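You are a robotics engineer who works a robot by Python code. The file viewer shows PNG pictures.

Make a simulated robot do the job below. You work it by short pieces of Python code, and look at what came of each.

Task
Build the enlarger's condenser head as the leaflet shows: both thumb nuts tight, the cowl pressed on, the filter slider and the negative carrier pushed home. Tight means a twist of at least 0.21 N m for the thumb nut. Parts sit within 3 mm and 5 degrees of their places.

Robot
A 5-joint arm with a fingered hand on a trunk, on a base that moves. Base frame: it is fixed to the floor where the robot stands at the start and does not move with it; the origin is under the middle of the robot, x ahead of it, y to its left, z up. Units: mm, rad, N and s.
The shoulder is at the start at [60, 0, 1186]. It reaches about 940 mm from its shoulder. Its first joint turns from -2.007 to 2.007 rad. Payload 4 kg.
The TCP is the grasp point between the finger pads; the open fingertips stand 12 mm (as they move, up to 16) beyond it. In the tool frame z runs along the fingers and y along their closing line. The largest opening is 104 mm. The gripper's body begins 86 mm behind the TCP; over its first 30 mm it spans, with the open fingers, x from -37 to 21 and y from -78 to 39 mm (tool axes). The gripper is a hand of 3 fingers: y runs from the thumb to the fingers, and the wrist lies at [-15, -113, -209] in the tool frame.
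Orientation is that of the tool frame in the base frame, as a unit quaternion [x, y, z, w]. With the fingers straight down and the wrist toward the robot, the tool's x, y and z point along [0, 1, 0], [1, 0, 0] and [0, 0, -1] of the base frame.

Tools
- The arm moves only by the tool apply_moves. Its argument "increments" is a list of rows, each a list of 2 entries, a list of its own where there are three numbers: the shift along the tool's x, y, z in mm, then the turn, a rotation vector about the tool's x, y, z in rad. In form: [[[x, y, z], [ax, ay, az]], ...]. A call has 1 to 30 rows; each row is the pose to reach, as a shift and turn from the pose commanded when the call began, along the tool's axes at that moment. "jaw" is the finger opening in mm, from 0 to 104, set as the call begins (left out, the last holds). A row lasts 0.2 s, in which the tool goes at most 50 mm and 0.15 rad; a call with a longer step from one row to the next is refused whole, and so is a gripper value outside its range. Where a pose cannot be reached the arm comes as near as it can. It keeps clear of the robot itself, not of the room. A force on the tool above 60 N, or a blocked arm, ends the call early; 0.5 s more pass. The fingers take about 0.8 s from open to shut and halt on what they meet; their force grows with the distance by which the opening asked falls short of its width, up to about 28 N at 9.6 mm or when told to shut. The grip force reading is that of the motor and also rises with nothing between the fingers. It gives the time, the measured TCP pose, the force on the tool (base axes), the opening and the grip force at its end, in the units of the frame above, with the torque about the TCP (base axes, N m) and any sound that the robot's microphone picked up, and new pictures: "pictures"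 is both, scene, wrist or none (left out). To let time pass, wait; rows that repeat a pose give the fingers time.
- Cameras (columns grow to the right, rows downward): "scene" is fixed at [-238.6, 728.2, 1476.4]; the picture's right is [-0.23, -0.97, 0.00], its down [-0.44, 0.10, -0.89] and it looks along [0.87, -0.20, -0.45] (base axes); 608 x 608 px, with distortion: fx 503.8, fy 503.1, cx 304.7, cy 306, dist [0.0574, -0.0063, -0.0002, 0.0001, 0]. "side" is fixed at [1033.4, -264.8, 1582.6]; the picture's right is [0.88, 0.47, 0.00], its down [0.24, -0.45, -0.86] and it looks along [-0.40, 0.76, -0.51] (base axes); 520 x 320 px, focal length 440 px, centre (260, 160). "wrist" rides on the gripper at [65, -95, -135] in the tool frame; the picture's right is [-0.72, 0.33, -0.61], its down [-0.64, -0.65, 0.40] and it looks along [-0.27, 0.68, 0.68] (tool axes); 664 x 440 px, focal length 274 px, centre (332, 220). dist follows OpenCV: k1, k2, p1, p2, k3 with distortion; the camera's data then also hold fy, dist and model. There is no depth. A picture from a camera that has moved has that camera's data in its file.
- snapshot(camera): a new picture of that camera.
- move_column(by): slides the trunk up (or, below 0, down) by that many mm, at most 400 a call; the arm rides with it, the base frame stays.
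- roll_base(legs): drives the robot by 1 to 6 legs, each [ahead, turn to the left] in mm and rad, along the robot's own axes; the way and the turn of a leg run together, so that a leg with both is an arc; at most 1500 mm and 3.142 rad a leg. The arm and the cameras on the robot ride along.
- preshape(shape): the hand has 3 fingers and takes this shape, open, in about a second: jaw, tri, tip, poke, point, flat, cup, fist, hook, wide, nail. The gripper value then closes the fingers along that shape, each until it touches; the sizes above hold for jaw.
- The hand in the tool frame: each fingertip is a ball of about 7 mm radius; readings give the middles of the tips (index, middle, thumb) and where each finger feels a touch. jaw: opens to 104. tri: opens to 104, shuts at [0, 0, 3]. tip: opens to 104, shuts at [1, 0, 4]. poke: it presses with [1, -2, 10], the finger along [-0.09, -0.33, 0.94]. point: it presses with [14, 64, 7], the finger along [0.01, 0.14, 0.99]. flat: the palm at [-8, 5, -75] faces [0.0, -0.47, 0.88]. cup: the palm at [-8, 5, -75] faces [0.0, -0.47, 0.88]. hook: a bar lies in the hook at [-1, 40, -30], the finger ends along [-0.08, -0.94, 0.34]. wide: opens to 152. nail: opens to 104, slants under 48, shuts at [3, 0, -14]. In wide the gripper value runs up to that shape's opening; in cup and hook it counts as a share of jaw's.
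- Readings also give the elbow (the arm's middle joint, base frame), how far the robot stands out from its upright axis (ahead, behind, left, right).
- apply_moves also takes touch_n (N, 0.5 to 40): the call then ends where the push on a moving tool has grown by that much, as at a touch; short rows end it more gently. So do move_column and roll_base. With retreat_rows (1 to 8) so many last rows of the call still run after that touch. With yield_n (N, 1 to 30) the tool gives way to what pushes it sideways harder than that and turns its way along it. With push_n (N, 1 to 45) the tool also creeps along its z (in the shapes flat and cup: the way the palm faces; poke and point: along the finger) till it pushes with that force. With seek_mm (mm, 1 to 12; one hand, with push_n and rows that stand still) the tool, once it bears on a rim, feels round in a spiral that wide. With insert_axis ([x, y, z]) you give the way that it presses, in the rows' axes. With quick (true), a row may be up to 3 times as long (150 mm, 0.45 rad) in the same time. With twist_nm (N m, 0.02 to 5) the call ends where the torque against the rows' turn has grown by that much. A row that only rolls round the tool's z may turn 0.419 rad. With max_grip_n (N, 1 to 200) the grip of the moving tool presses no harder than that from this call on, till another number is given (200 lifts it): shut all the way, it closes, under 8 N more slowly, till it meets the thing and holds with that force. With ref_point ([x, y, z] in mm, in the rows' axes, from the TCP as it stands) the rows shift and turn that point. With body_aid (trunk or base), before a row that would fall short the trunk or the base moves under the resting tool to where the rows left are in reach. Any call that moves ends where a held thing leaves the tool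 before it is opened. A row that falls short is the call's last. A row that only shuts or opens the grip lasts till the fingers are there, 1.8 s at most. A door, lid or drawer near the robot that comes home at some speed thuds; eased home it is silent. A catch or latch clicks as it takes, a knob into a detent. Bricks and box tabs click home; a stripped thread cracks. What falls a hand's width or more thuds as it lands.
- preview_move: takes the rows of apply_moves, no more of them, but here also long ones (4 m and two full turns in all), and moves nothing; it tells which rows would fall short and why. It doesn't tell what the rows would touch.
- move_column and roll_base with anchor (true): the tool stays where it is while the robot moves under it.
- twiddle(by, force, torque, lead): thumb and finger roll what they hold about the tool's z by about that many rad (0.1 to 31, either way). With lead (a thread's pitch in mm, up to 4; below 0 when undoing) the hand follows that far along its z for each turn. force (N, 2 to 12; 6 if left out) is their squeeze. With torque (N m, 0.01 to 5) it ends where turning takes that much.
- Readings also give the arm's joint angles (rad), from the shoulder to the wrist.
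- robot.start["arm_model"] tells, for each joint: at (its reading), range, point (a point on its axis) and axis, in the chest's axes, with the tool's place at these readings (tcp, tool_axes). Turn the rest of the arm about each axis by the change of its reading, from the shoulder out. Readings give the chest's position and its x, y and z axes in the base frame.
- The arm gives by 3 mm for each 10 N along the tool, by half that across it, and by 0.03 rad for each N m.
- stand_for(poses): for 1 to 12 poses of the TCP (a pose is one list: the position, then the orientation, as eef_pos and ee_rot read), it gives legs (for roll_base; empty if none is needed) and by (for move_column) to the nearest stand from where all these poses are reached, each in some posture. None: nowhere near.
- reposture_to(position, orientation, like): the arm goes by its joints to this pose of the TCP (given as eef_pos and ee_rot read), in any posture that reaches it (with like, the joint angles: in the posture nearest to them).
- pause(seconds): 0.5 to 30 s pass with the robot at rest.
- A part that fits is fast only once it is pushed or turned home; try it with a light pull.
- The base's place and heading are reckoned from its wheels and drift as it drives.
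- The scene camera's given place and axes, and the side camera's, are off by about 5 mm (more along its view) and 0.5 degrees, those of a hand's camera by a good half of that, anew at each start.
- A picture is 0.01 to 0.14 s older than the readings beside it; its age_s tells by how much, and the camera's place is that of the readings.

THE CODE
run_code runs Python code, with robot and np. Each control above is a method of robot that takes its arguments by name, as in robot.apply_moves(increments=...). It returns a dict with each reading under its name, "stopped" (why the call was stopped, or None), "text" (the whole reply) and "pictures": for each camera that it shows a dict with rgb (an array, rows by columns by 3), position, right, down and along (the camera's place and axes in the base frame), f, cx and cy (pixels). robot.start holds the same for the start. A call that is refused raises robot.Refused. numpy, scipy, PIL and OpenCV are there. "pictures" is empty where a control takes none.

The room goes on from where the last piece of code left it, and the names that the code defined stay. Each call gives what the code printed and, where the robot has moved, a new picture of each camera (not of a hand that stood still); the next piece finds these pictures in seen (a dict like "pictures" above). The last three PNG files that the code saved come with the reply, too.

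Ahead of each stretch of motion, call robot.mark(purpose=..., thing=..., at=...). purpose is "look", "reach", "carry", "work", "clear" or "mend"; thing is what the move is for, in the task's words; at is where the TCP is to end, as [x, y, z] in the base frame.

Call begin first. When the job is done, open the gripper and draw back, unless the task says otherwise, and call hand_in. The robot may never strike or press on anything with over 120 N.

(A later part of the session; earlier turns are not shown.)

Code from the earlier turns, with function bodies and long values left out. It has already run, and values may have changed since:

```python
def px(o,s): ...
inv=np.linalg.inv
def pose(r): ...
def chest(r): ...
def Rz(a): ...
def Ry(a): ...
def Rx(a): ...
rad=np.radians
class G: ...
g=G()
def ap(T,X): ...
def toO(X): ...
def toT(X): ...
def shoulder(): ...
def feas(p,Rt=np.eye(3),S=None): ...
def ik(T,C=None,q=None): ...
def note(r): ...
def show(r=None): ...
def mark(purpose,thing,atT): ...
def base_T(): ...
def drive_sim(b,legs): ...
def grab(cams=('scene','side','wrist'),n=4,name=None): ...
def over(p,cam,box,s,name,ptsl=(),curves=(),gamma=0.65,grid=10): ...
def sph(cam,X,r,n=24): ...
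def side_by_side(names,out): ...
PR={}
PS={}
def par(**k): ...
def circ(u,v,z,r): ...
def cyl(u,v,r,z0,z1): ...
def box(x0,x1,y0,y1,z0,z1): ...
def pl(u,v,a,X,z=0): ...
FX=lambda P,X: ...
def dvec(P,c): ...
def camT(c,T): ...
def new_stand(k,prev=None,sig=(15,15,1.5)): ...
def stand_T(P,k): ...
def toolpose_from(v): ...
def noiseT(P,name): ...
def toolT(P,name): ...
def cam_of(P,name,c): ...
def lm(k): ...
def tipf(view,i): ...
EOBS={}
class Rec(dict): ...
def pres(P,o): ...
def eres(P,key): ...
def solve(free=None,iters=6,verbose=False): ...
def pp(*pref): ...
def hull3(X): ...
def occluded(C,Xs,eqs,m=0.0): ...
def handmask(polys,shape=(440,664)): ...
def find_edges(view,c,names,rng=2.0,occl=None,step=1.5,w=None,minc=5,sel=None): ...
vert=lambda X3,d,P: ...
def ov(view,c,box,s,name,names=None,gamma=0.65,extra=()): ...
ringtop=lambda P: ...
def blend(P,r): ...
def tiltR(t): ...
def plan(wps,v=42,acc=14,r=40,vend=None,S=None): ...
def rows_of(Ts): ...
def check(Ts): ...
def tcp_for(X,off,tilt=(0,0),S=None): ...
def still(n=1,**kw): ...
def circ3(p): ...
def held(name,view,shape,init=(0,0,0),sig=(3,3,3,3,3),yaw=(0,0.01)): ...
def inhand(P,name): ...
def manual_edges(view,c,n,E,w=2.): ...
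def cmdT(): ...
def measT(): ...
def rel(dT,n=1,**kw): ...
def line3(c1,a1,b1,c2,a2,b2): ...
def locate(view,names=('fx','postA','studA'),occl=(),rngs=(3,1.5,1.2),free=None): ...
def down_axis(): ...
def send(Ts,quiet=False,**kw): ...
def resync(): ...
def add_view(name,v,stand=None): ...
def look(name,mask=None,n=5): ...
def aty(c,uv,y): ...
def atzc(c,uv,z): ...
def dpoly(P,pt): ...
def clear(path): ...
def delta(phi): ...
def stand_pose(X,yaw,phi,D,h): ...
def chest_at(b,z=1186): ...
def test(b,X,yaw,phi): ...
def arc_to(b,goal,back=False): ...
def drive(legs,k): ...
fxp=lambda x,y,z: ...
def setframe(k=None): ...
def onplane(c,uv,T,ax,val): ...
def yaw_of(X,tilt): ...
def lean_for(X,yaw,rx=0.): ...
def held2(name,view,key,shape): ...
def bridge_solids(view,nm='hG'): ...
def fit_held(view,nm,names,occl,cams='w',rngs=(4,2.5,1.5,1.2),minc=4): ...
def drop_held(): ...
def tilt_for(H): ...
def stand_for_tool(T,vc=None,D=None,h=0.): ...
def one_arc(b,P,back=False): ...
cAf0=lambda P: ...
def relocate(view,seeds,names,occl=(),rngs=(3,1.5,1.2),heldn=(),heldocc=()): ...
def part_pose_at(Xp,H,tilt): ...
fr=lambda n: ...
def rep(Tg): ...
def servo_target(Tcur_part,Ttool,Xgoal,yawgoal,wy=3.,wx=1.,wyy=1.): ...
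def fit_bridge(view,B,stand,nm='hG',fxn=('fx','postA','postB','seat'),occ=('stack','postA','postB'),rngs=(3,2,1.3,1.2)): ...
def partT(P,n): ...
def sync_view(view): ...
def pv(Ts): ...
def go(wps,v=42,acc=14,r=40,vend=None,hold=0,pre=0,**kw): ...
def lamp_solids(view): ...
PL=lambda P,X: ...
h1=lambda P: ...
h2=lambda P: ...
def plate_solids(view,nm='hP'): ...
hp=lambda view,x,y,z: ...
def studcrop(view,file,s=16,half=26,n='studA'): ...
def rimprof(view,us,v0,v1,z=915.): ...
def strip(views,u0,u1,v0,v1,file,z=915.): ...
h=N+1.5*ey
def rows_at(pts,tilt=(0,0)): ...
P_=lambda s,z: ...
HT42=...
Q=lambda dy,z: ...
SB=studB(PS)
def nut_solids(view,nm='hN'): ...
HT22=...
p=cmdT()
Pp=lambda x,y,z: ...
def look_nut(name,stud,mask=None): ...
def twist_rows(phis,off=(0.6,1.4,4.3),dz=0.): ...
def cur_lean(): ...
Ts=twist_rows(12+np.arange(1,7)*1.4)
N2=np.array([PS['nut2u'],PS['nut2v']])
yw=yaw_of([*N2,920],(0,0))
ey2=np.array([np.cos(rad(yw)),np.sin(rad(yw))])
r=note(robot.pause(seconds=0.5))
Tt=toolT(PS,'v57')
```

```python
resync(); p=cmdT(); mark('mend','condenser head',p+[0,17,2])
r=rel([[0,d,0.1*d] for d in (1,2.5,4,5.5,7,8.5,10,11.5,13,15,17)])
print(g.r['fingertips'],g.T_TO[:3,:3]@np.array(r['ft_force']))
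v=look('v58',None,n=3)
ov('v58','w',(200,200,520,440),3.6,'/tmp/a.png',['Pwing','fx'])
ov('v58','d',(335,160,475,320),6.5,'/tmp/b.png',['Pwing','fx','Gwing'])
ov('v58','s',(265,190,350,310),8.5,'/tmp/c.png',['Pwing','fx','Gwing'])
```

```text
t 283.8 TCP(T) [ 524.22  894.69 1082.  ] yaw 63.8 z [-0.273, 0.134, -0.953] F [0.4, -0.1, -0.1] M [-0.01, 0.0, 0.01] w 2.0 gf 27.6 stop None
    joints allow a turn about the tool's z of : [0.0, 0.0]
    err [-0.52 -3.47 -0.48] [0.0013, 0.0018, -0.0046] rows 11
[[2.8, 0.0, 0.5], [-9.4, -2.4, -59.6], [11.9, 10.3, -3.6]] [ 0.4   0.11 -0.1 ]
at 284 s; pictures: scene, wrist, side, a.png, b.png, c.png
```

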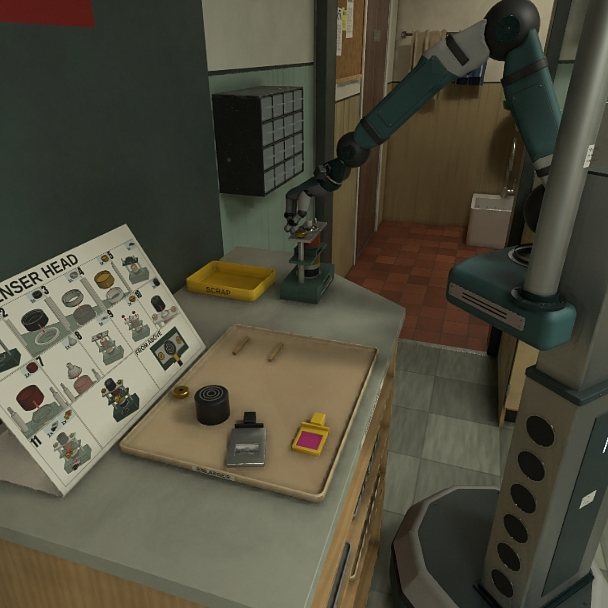

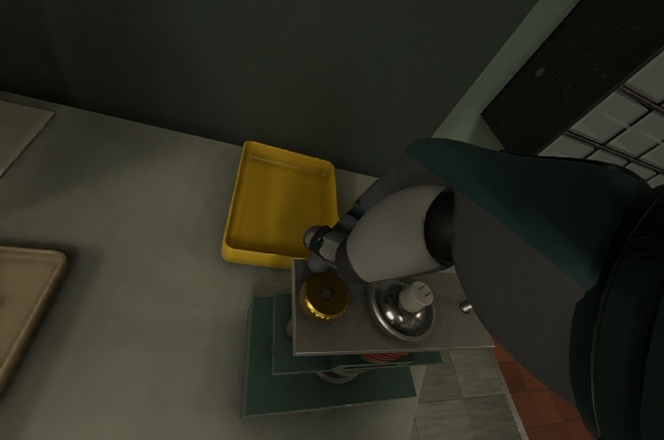

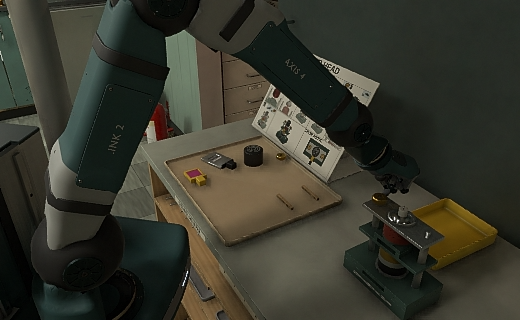

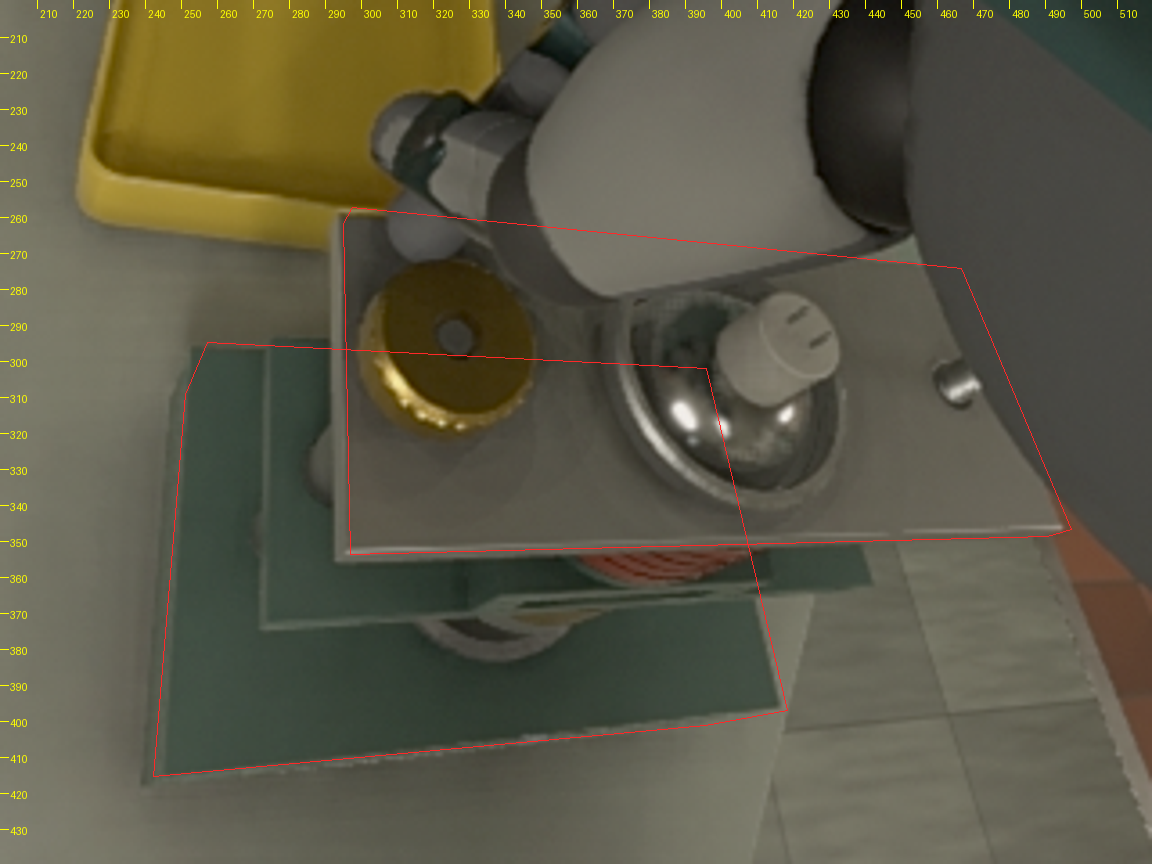

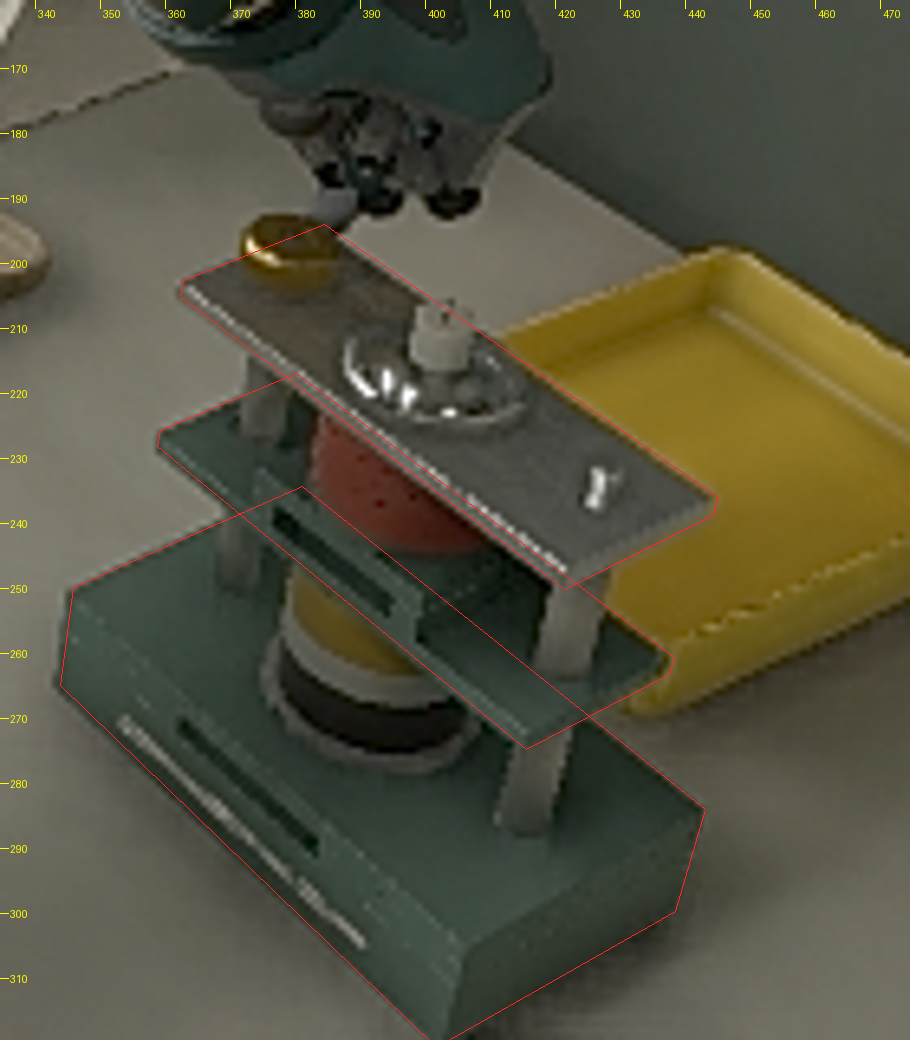

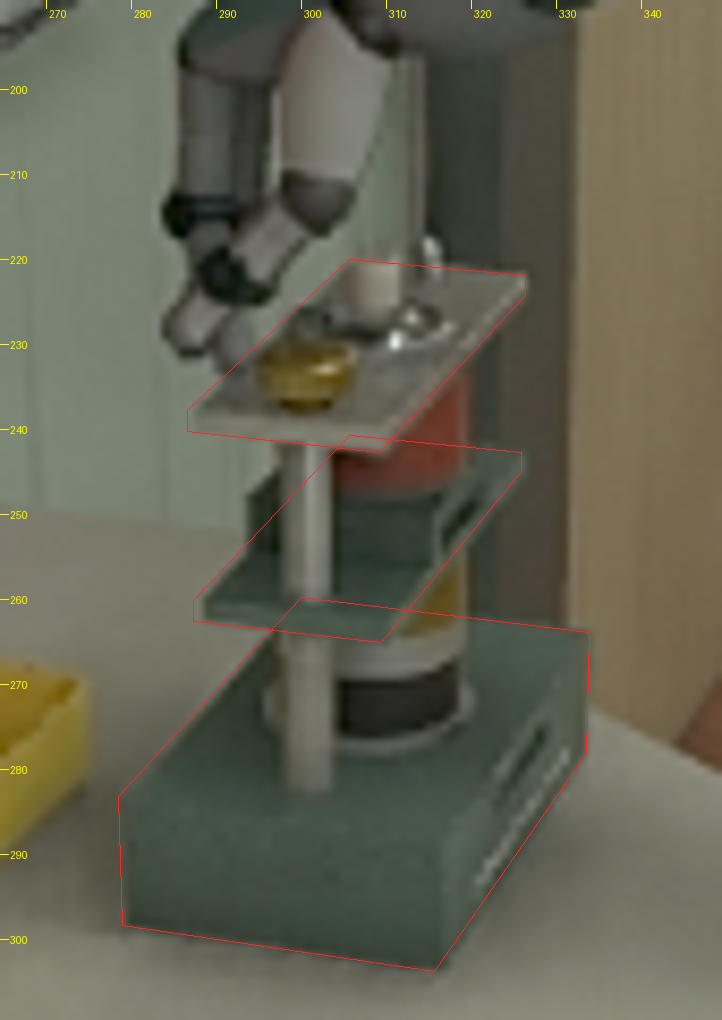

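```python
p=cmdT(); mark('clear','thumb nut',[500,895,1120])
go([[p[0]-2,p[1]+2,1108,0,rad(15)],[p[0]-25,p[1]+2,1122,0,rad(11)]],r=12,vend=16)
mark('reach','thumb nut',[N2[0],N2[1],919])
h=N2-3.3*ey2
go([[330,895,1085,0,0],[h[0],h[1],1005,0,0],[h[0],h[1],946,0,0]],r=35,vend=6,jaw=38); print(g.r['fingertips'])
drop_held(); v=look('v59',HT42)
ov('v59','w',(0,0,664,440),2,'/tmp/a.png',['nut2','cowl','fiwin'])
ov('v59','d',(335,160,475,320),6.5,'/tmp/b.png',['Pwing','fx','Gwing'])
```

```text
t 285.0 TCP(T) [ 499.69  897.73 1121.8 ] yaw 74.9 z [-0.178, 0.055, -0.982] F [-0.6, 0.9, -0.5] M [0.03, 0.03, 0.02] w 2.1 gf 27.7 stop None
    joints allow a turn about the tool's z of : [0.0, 0.0]
    err [-0.18 -2.4   0.17] [-0.0062, -0.0047, -0.0067] rows 4
t 288.6 TCP(T) [ 61.18 940.66 944.4 ] yaw 126.0 z [0.001, 0.003, -1.0] F [0.1, 0.2, -0.4] M [0.02, -0.01, -0.01] w 39.2 gf 0.0 stop None
    joints allow a turn about the tool's z of : [0.0, 0.0]
    err [ 3.75 -5.38  1.6 ] [-0.0019, -0.0021, -0.0095] rows 16
[[-0.4, 26.2, 4.0], [-7.9, -3.2, -46.9], [0.0, -26.6, 3.0]]
at 289 s; pictures: scene, wrist, side, a.png, b.png
```

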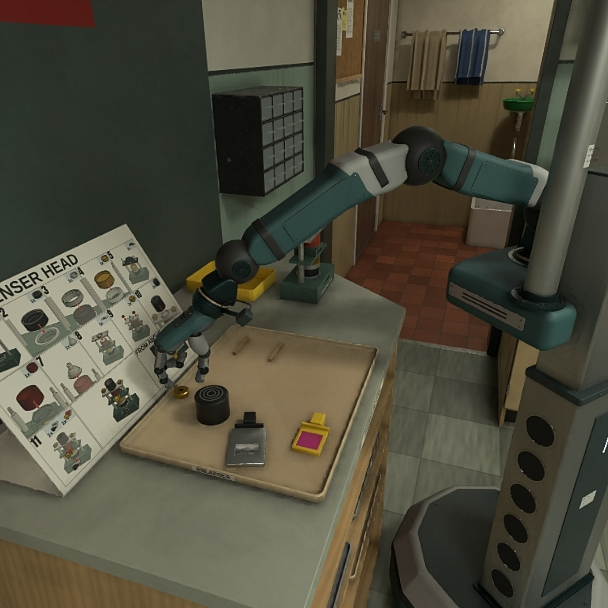

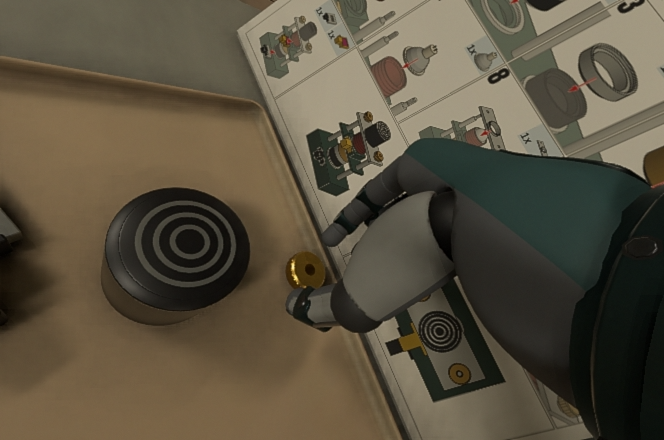

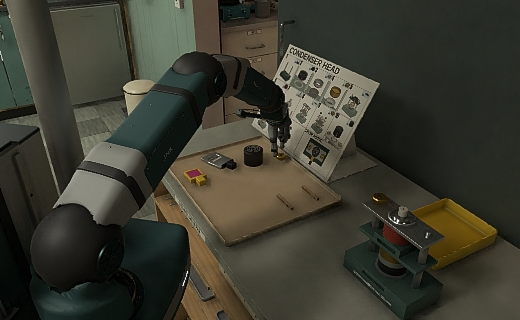

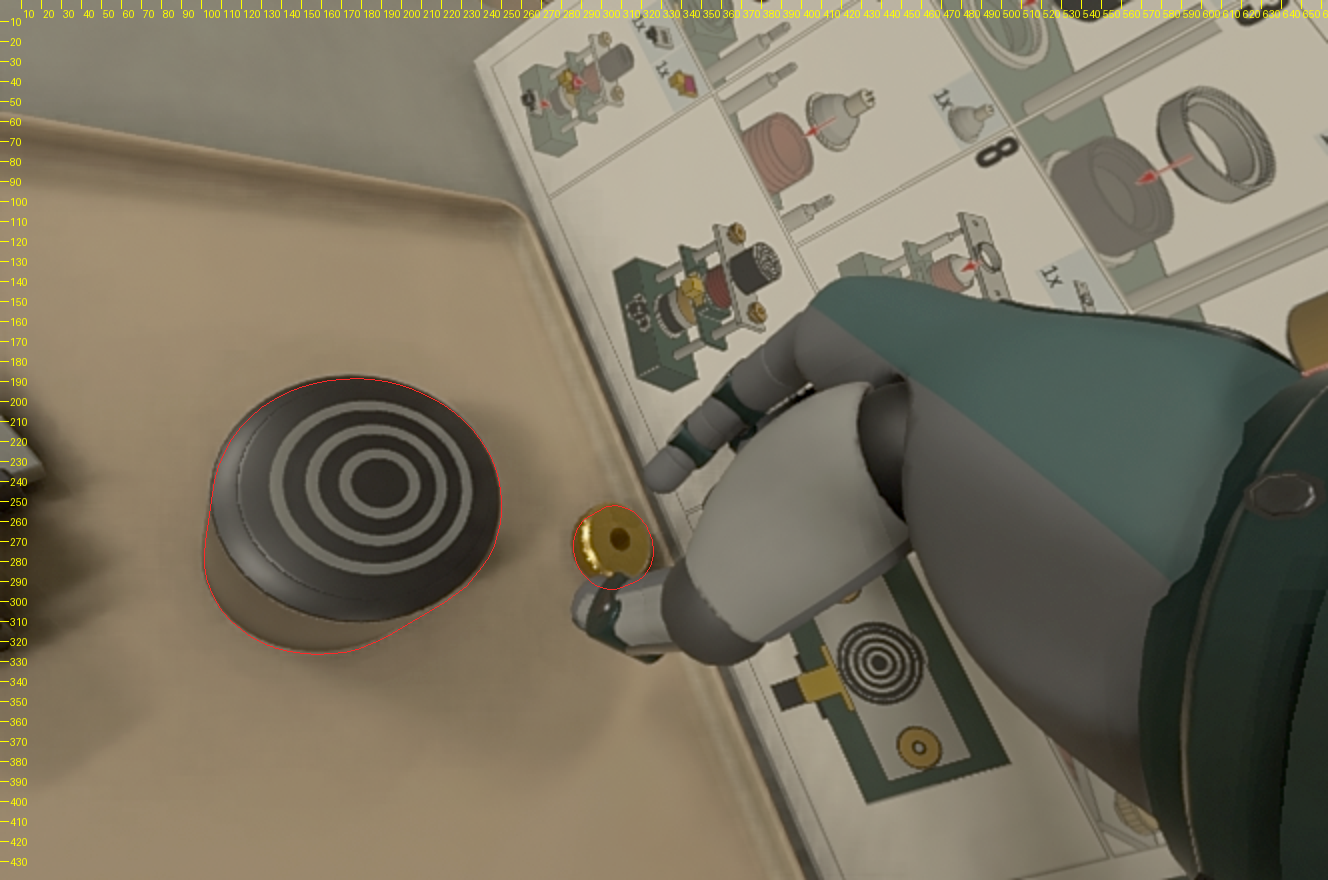

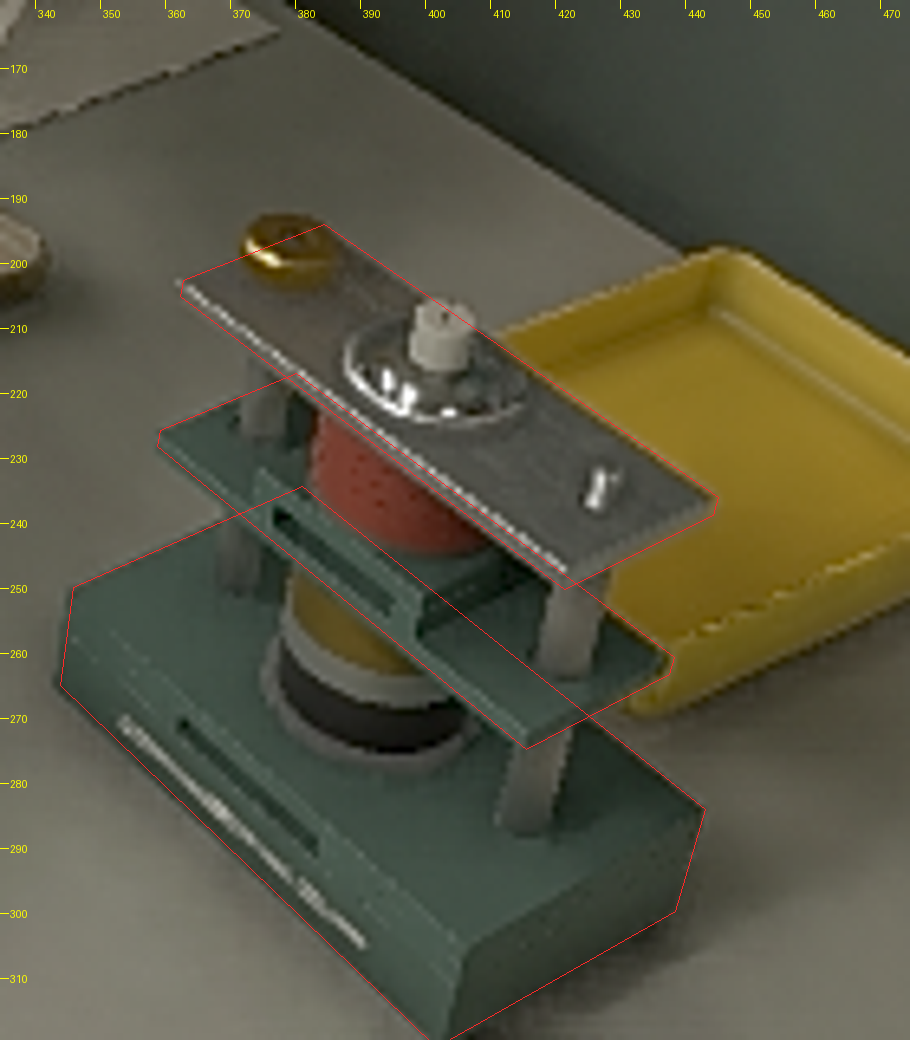

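```python
g.cmd[:3,:3]=Rz(0.0094)@g.cmd[:3,:3]
for rg in(2.5,1.5,1.2):
    find_edges('v59','w',['nut2','cowl'],rng=rg,minc=3); solve(iters=2,free=lambda n:n.startswith('nv59_') or n in('nut2u','nut2v','cowlu','cowlv','cowlr','cowlh'))
pp('nut2','cowl'); print([round(PS[f'nv59_{i}'],2) for i in range(6)])
Tt=toolT(PS,'v59'); N2=np.array([PS['nut2u'],PS['nut2v']]); print(Tt[:3,3],'nut in tool',ap(inv(Tt),[*N2,915]))
ov('v59','w',(90,170,360,340),4.4,'/tmp/a.png',['nut2','cowl'],extra=[np.array([[u,970,915.5] for u in range(0,140,2)])])
```

```text
cowlu=31.01(0.03)  cowlv=870.03(0.03)  cowlr=28.66(0.02)  cowlh=43.00(5.00)  nut2u=59.16(0.06)  nut2v=949.81(0.07)  nut2r=13.95(0.00)  nut2h=13.00(0.00)  cowlb=905.05(0.00)  cowlt=947.27(0.00)  nut2b=909.86(0.00)  nut2t=919.10(0.00)
[np.float64(0.87), np.float64(-0.06), np.float64(-0.19), np.float64(0.02), np.float64(-0.04), np.float64(0.07)]
[ 59.99 941.68 943.49] nut in tool [-4.04  7.   28.52]
at 289 s; pictures: a.png
```

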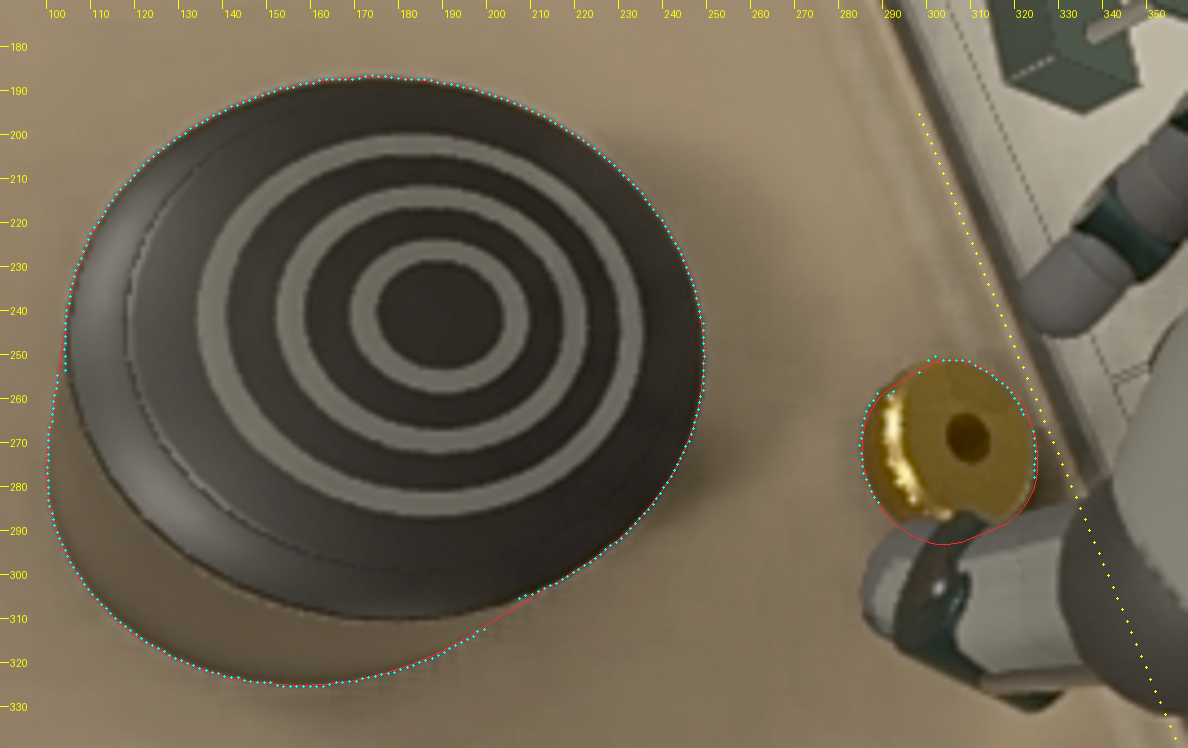

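```python
sync_view('v59')
P2=lambda s,z:[*(N2+s*ey2),z]
pts=[P2(-4.5,939.5),P2(-3.6,934.5),P2(-3.6,930.5),P2(-4.3,928.3),P2(-8,927.3),P2(-12,926.4),P2(-15.8,926.2),P2(-15,926.2),P2(-12.8,925.6),P2(-12.3,923),P2(-12.3,920.4),P2(-12.3,918.7)]
Ts=rows_at(pts); print(pv(Ts)); r=send(Ts,touch_n=5); print(g.r['fingertips'])
v=look('v60',HT42); locate('v60',names=('cowl',),rngs=(3,1.5,1.2)); Tt=toolT(PS,'v60'); print(Tt[:3,3],'s',(Tt[:2,3]-N2)@ey2,'x',(Tt[:2,3]-N2)@Tt[:2,0])
par(n1u=(N2[0]-10*ey2[0],6),n1v=(N2[1]-10*ey2[1],6)); EOBS.pop(('v49','w','n1'),None)
for rg in(5,2,1.3):
    find_edges('v60','w',['n1'],rng=rg,minc=3); solve(free=lambda n:n in('n1u','n1v'),iters=3)
N1=np.array([PS['n1u'],PS['n1v']]); print(N1,'in tool',ap(inv(Tt),[*N1,915]))
ov('v60','w',(240,200,400,350),6,'/tmp/a.png',['n1'])
```

```text
every row is in reach
t 291.3 TCP(T) [ 66.82 939.85 920.6 ] yaw 125.3 z [0.0, 0.0, -1.0] F [0.5, 0.0, 1.7] M [0.05, 0.0, 0.01] w 39.3 gf 0.1 stop None
    touch : [[-3.4, 26.5, 5.1], None, None]
    joints allow a turn about the tool's z of : [0.0, 0.0]
    err [-0.47 -0.26 -1.9 ] [0.0, 0.0, 0.0026] rows 12
[[-0.4, 26.2, 4.0], [-7.9, -3.2, -46.9], [0.0, -26.6, 3.0]]
v60 {'cowl': 338} [np.float64(-0.48), np.float64(1.56), np.float64(-0.02), np.float64(-0.08), np.float64(-0.01), np.float64(-0.12)]
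[ 66.37 941.43 920.61] s -11.010546156675488 x -1.039450314482862
[ 64.7  942.18] in tool [0.94 1.59 5.6 ]
at 291 s; pictures: scene, wrist, side, a.png
```

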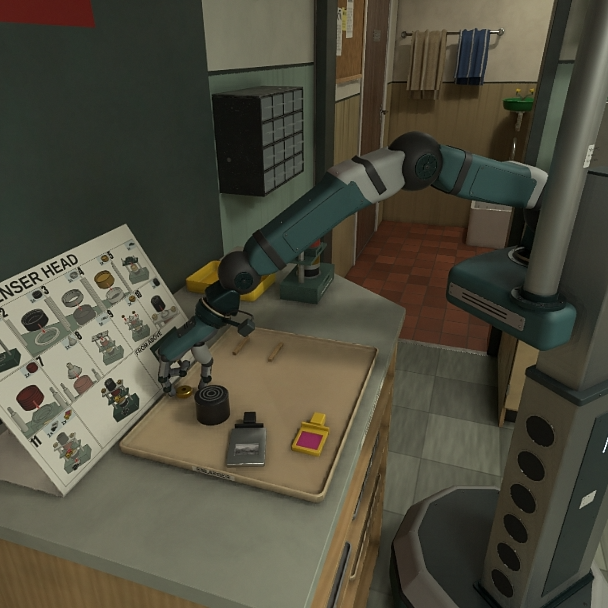

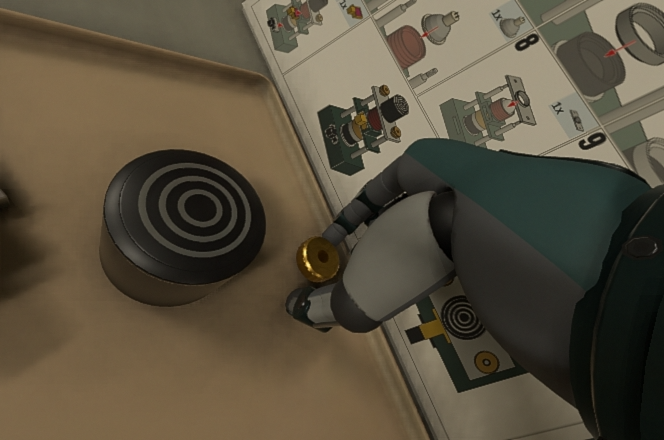

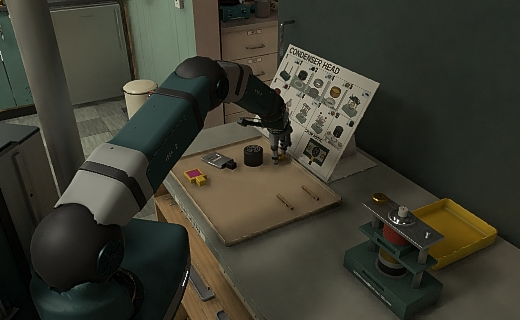

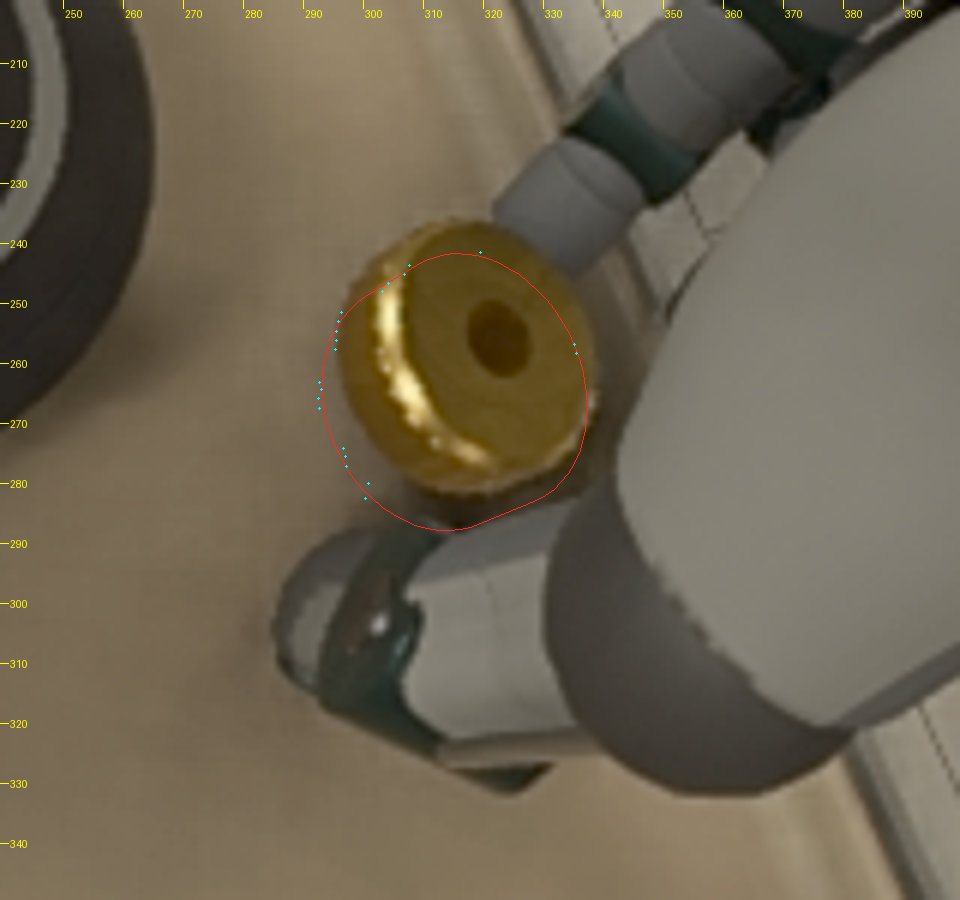

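```python
cam=cam_of(PS,'v60','w'); X=onplane(cam,px((240,200),6)(498,338),np.eye(4),2,919.9); print(X)
PS['n1u'],PS['n1v']=X[:2]; PR['n1u'][0],PR['n1v'][0]=X[:2]
for rg in(2,1.3):
    find_edges('v60','w',['n1'],rng=rg,minc=3); solve(free=lambda n:n in('n1u','n1v'),iters=3)
N1=np.array([PS['n1u'],PS['n1v']]); print(N1,'in tool',ap(inv(Tt),[*N1,915]),'tips',ap(Tt,np.array(g.r['fingertips'])))
ov('v60','w',(280,210,370,300),10,'/tmp/a.png',['n1'],extra=[circ(N1[0],N1[1],919.9,4.25)])
ov('v60','s',(150,350,230,420),12,'/tmp/b.png',['n1'])
```

```text
[ 61.38 945.03 919.9 ]
[ 61.23 945.63] in tool [1.77 6.4  5.6 ] tips [[ 51.55 963.03 916.58]
 [ 74.63 943.43 967.51]
 [ 81.76 919.73 917.64]]
at 291 s; pictures: a.png, b.png
```

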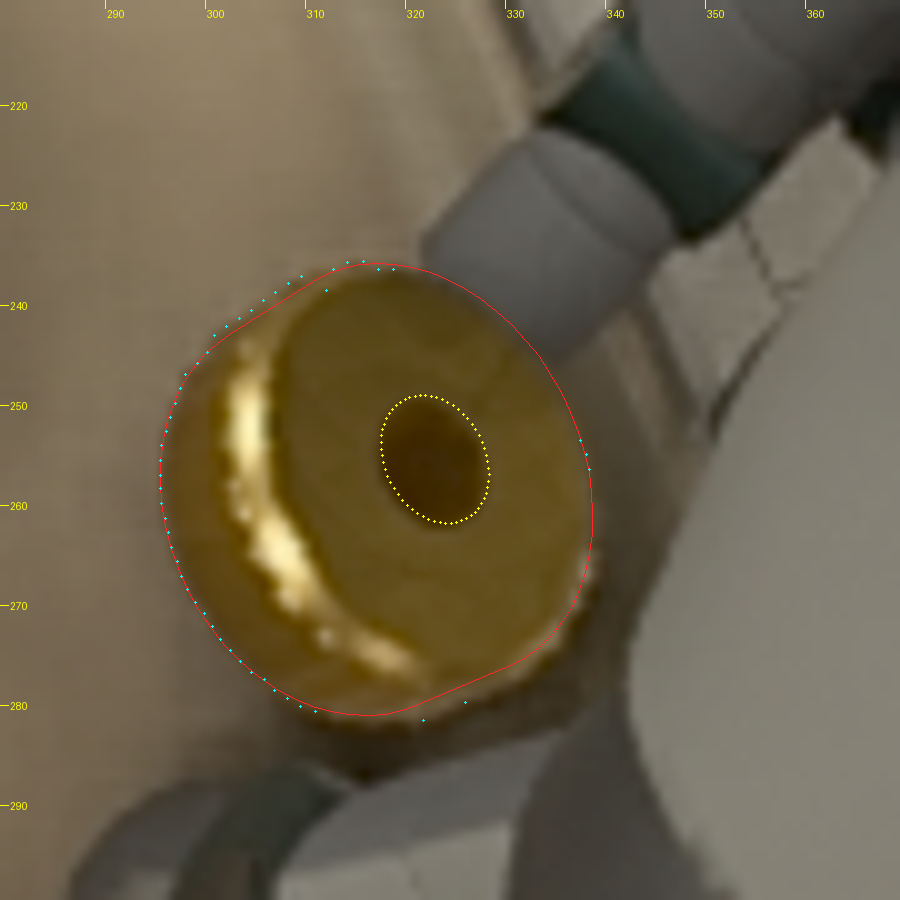

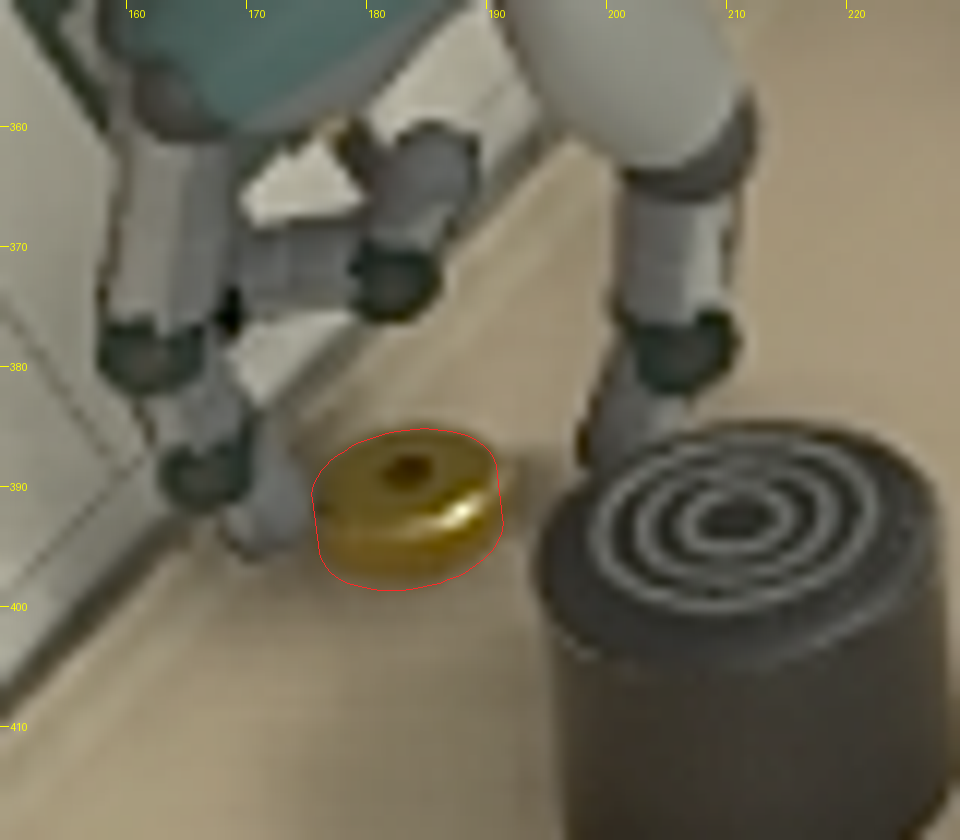

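```python
ex=Tt[:2,0]; p=cmdT(); d=np.r_[1.6*ex-1.5*ey2,0]
r=rel([d*0.5+[0,0,0.8],d+[0,0,1.0]],touch_n=6)
r=still(1,jaw=0,max_grip_n=10); print(g.r['fingertips'])
drop_held(); v=look('v61',HT22); locate('v61',names=('cowl',),rngs=(3,1.5,1.2)); print(toolT(PS,'v61')[:3,3])
par(hNx=(0.,3),hNy=(1.5,1.5),hNz=(toolT(PS,'v61')[2,3]-905,0.7),hNrx=(0,3),hNry=(0,3),hNrz=(0,0.01))
B=nut_solids('v61'); T=fit_held('v61','hN',B,B[:1],rngs=(3,2,1.3),minc=3)
ov('v61','w',(280,210,370,300),10,'/tmp/a.png',B)
ov('v61','s',(150,350,230,420),12,'/tmp/b.png',B[:1])
```

```text
t 292.1 TCP(T) [ 66.26 938.61 921.5 ] yaw 125.4 z [0.0, 0.0, -1.0] F [0.9, 0.8, 0.1] M [-0.01, -0.02, 0.01] w 39.3 gf 0.1 stop None
    joints allow a turn about the tool's z of : [0.0, 0.0]
    err [-0.89  0.55 -1.8 ] [0.0, 0.0, 0.0027] rows 2
t 293.7 TCP(T) [ 66.32 938.3  921.3 ] yaw 125.4 z [0.0, 0.0, -1.0] F [-0.3, -0.1, 0.5] M [-0.01, -0.02, -0.01] w 23.8 gf 10.2 stop None
    mean force : [-0.04, 0.23, -0.01]
    touch : [[0.2, 11.5, 4.8], None, [-0.1, -15.2, 1.8]]
    joints allow a turn about the tool's z of : [0.0, 0.0]
    err [-0.76  0.26 -1.6 ] [0.0, 0.0, 0.0027] rows 1
[[0.8, 15.8, 4.1], [-8.2, -3.3, -52.7], [-1.1, -21.0, 2.4]]
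v61 {'cowl': 332} [np.float64(-0.07), np.float64(0.84), np.float64(-0.28), np.float64(-0.11), np.float64(-0.01), np.float64(-0.06)]
[ 67.01 939.03 920.79]
hNx=-0.99(0.43)  hNy=1.76(0.61)  hNz=15.66(0.64)  hNrx=-1.79(1.93)  hNry=-2.08(1.68)  hNrz=-0.00(0.01)
[[-0.579, -0.815, -0.005, 66.794], [0.814, -0.579, -0.048, 941.039], [0.036, -0.031, 0.999, 905.133], [0.0, 0.0, 0.0, 1.0]]
at 294 s; pictures: scene, wrist, side, a.png, b.png
```

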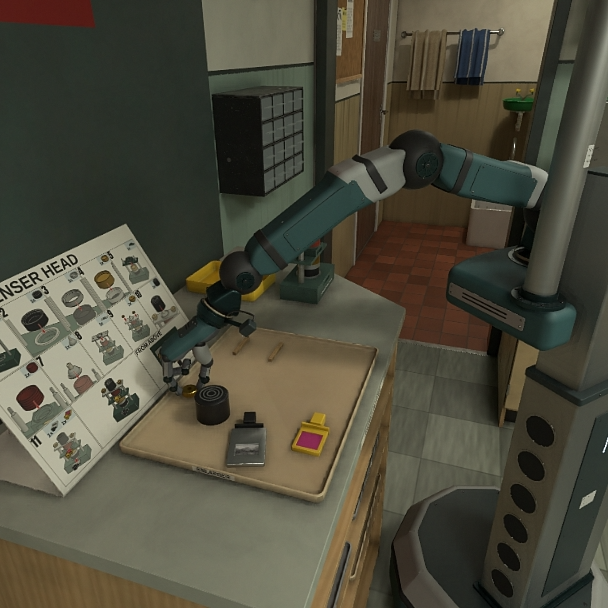

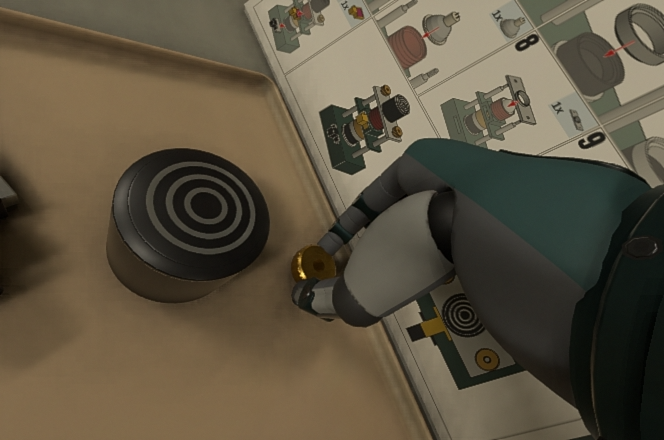

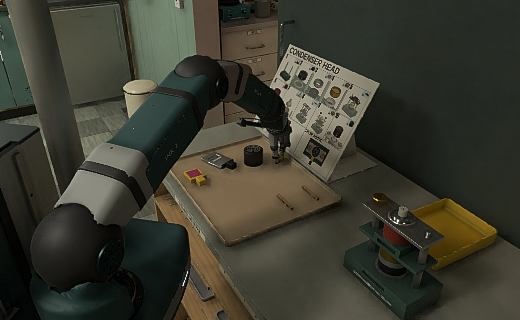

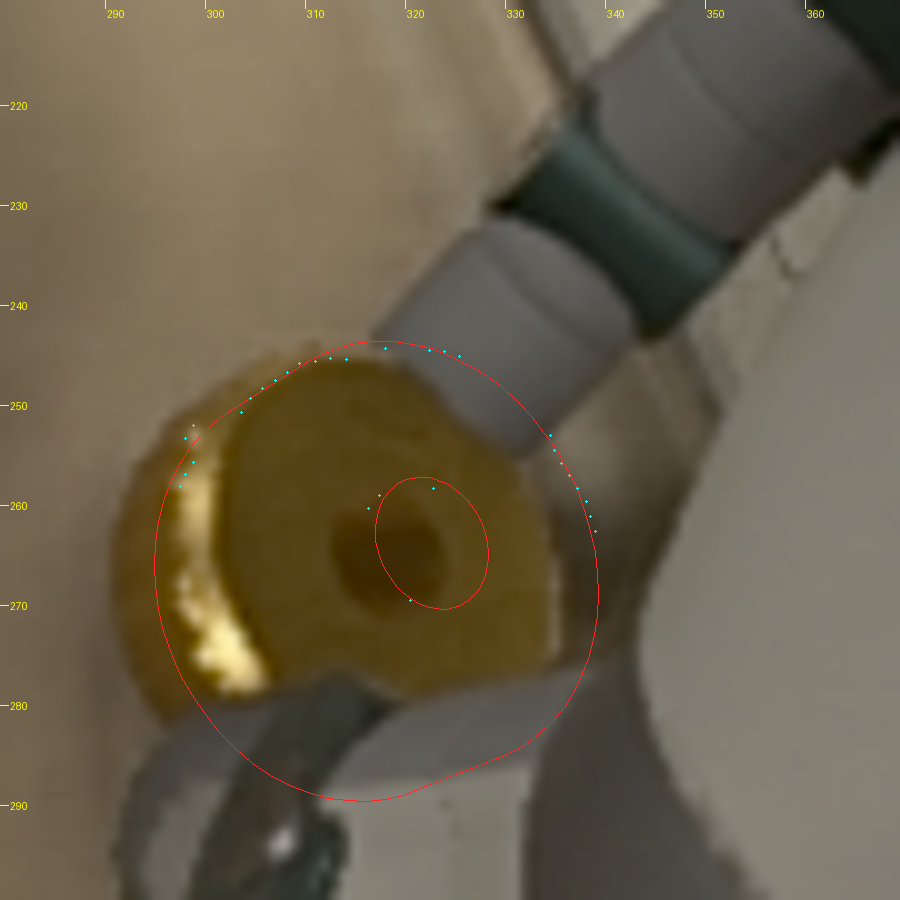

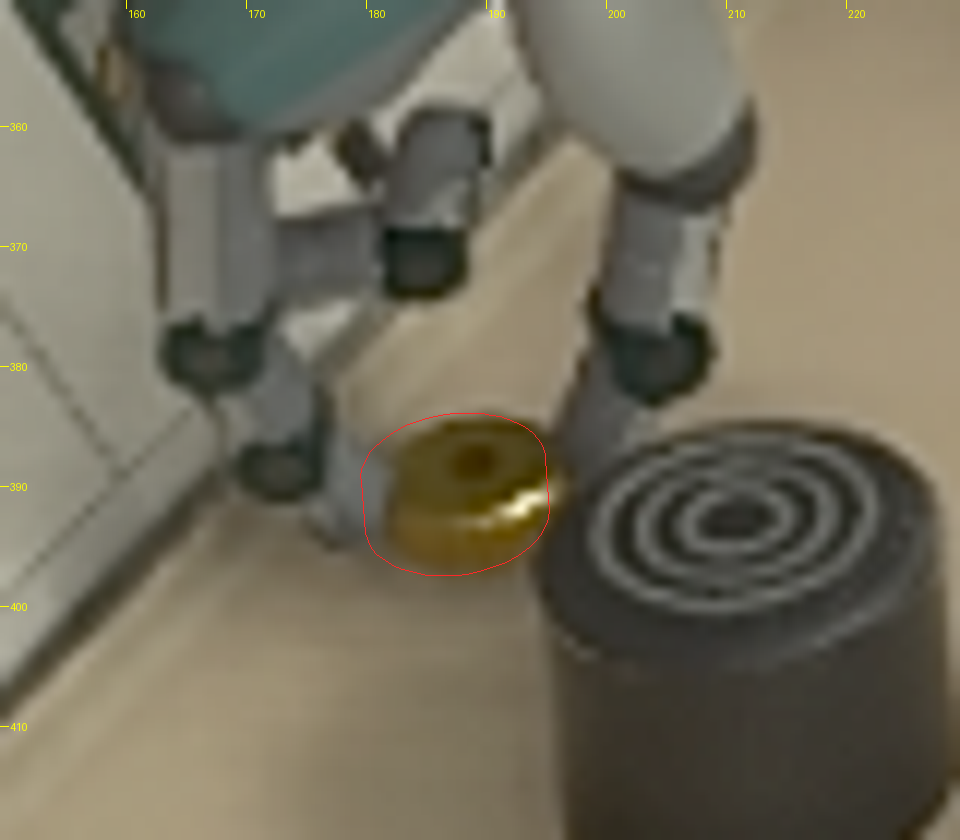

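```python
par(hNx=(1.,3),hNy=(-1.5,1.5),hNz=(15.7,0.7),hNrx=(0,3),hNry=(0,3),hNrz=(0,0.01))
T=fit_held('v61','hN',B,B[:1],rngs=(2.5,2,1.3),minc=3)
ov('v61','w',(280,210,370,300),10,'/tmp/b.png',B)
sync_view('v61')
H=inhand(PS,'hN'); pb=tcp_for([SB[0],SB[1],1089.],H[:3,3],(0,0)); print(pb)
mark('carry','thumb nut',pb-[0,0,18])
p=cmdT(); go([[p[0]+3,p[1]-6,985],[330,895,1120],[pb[0]-40,pb[1],1140],[pb[0],pb[1],1135],[pb[0],pb[1],pb[2]]],r=25,vend=5)
drop_held(); v=look('v62',HT22); B=nut_solids('v62')
ov('v62','w',(130,120,420,380),3.6,'/tmp/a.png',B+['Pwing','studA','studB','Pcollar','fx'])
```

```text
hNx=1.15(0.35)  hNy=-1.57(0.52)  hNz=15.91(0.57)  hNrx=-0.66(1.46)  hNry=-0.17(1.22)  hNrz=0.00(0.01)
[[-0.579, -0.815, -0.008, 66.979], [0.815, -0.579, -0.009, 937.076], [0.003, -0.011, 1.0, 904.884], [0.0, 0.0, 0.0, 1.0]]
[ 649.2   880.92 1104.91]
t 298.2 TCP(T) [ 648.94  877.08 1105.  ] yaw 74.3 z [-0.002, -0.0, -1.0] F [0.0, 0.9, -0.7] M [-0.05, 0.01, 0.0] w 23.3 gf 10.1 stop None
    touch : [[0.3, 12.6, 4.3], None, [0.4, -14.3, 2.3]]
    joints allow a turn about the tool's z of : [0.0, 0.0]
    err [-0.78 -3.77 -0.09] [0.0008, 0.0018, 0.0014] rows 20
at 298 s; pictures: scene, wrist, side, b.png, a.png
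```

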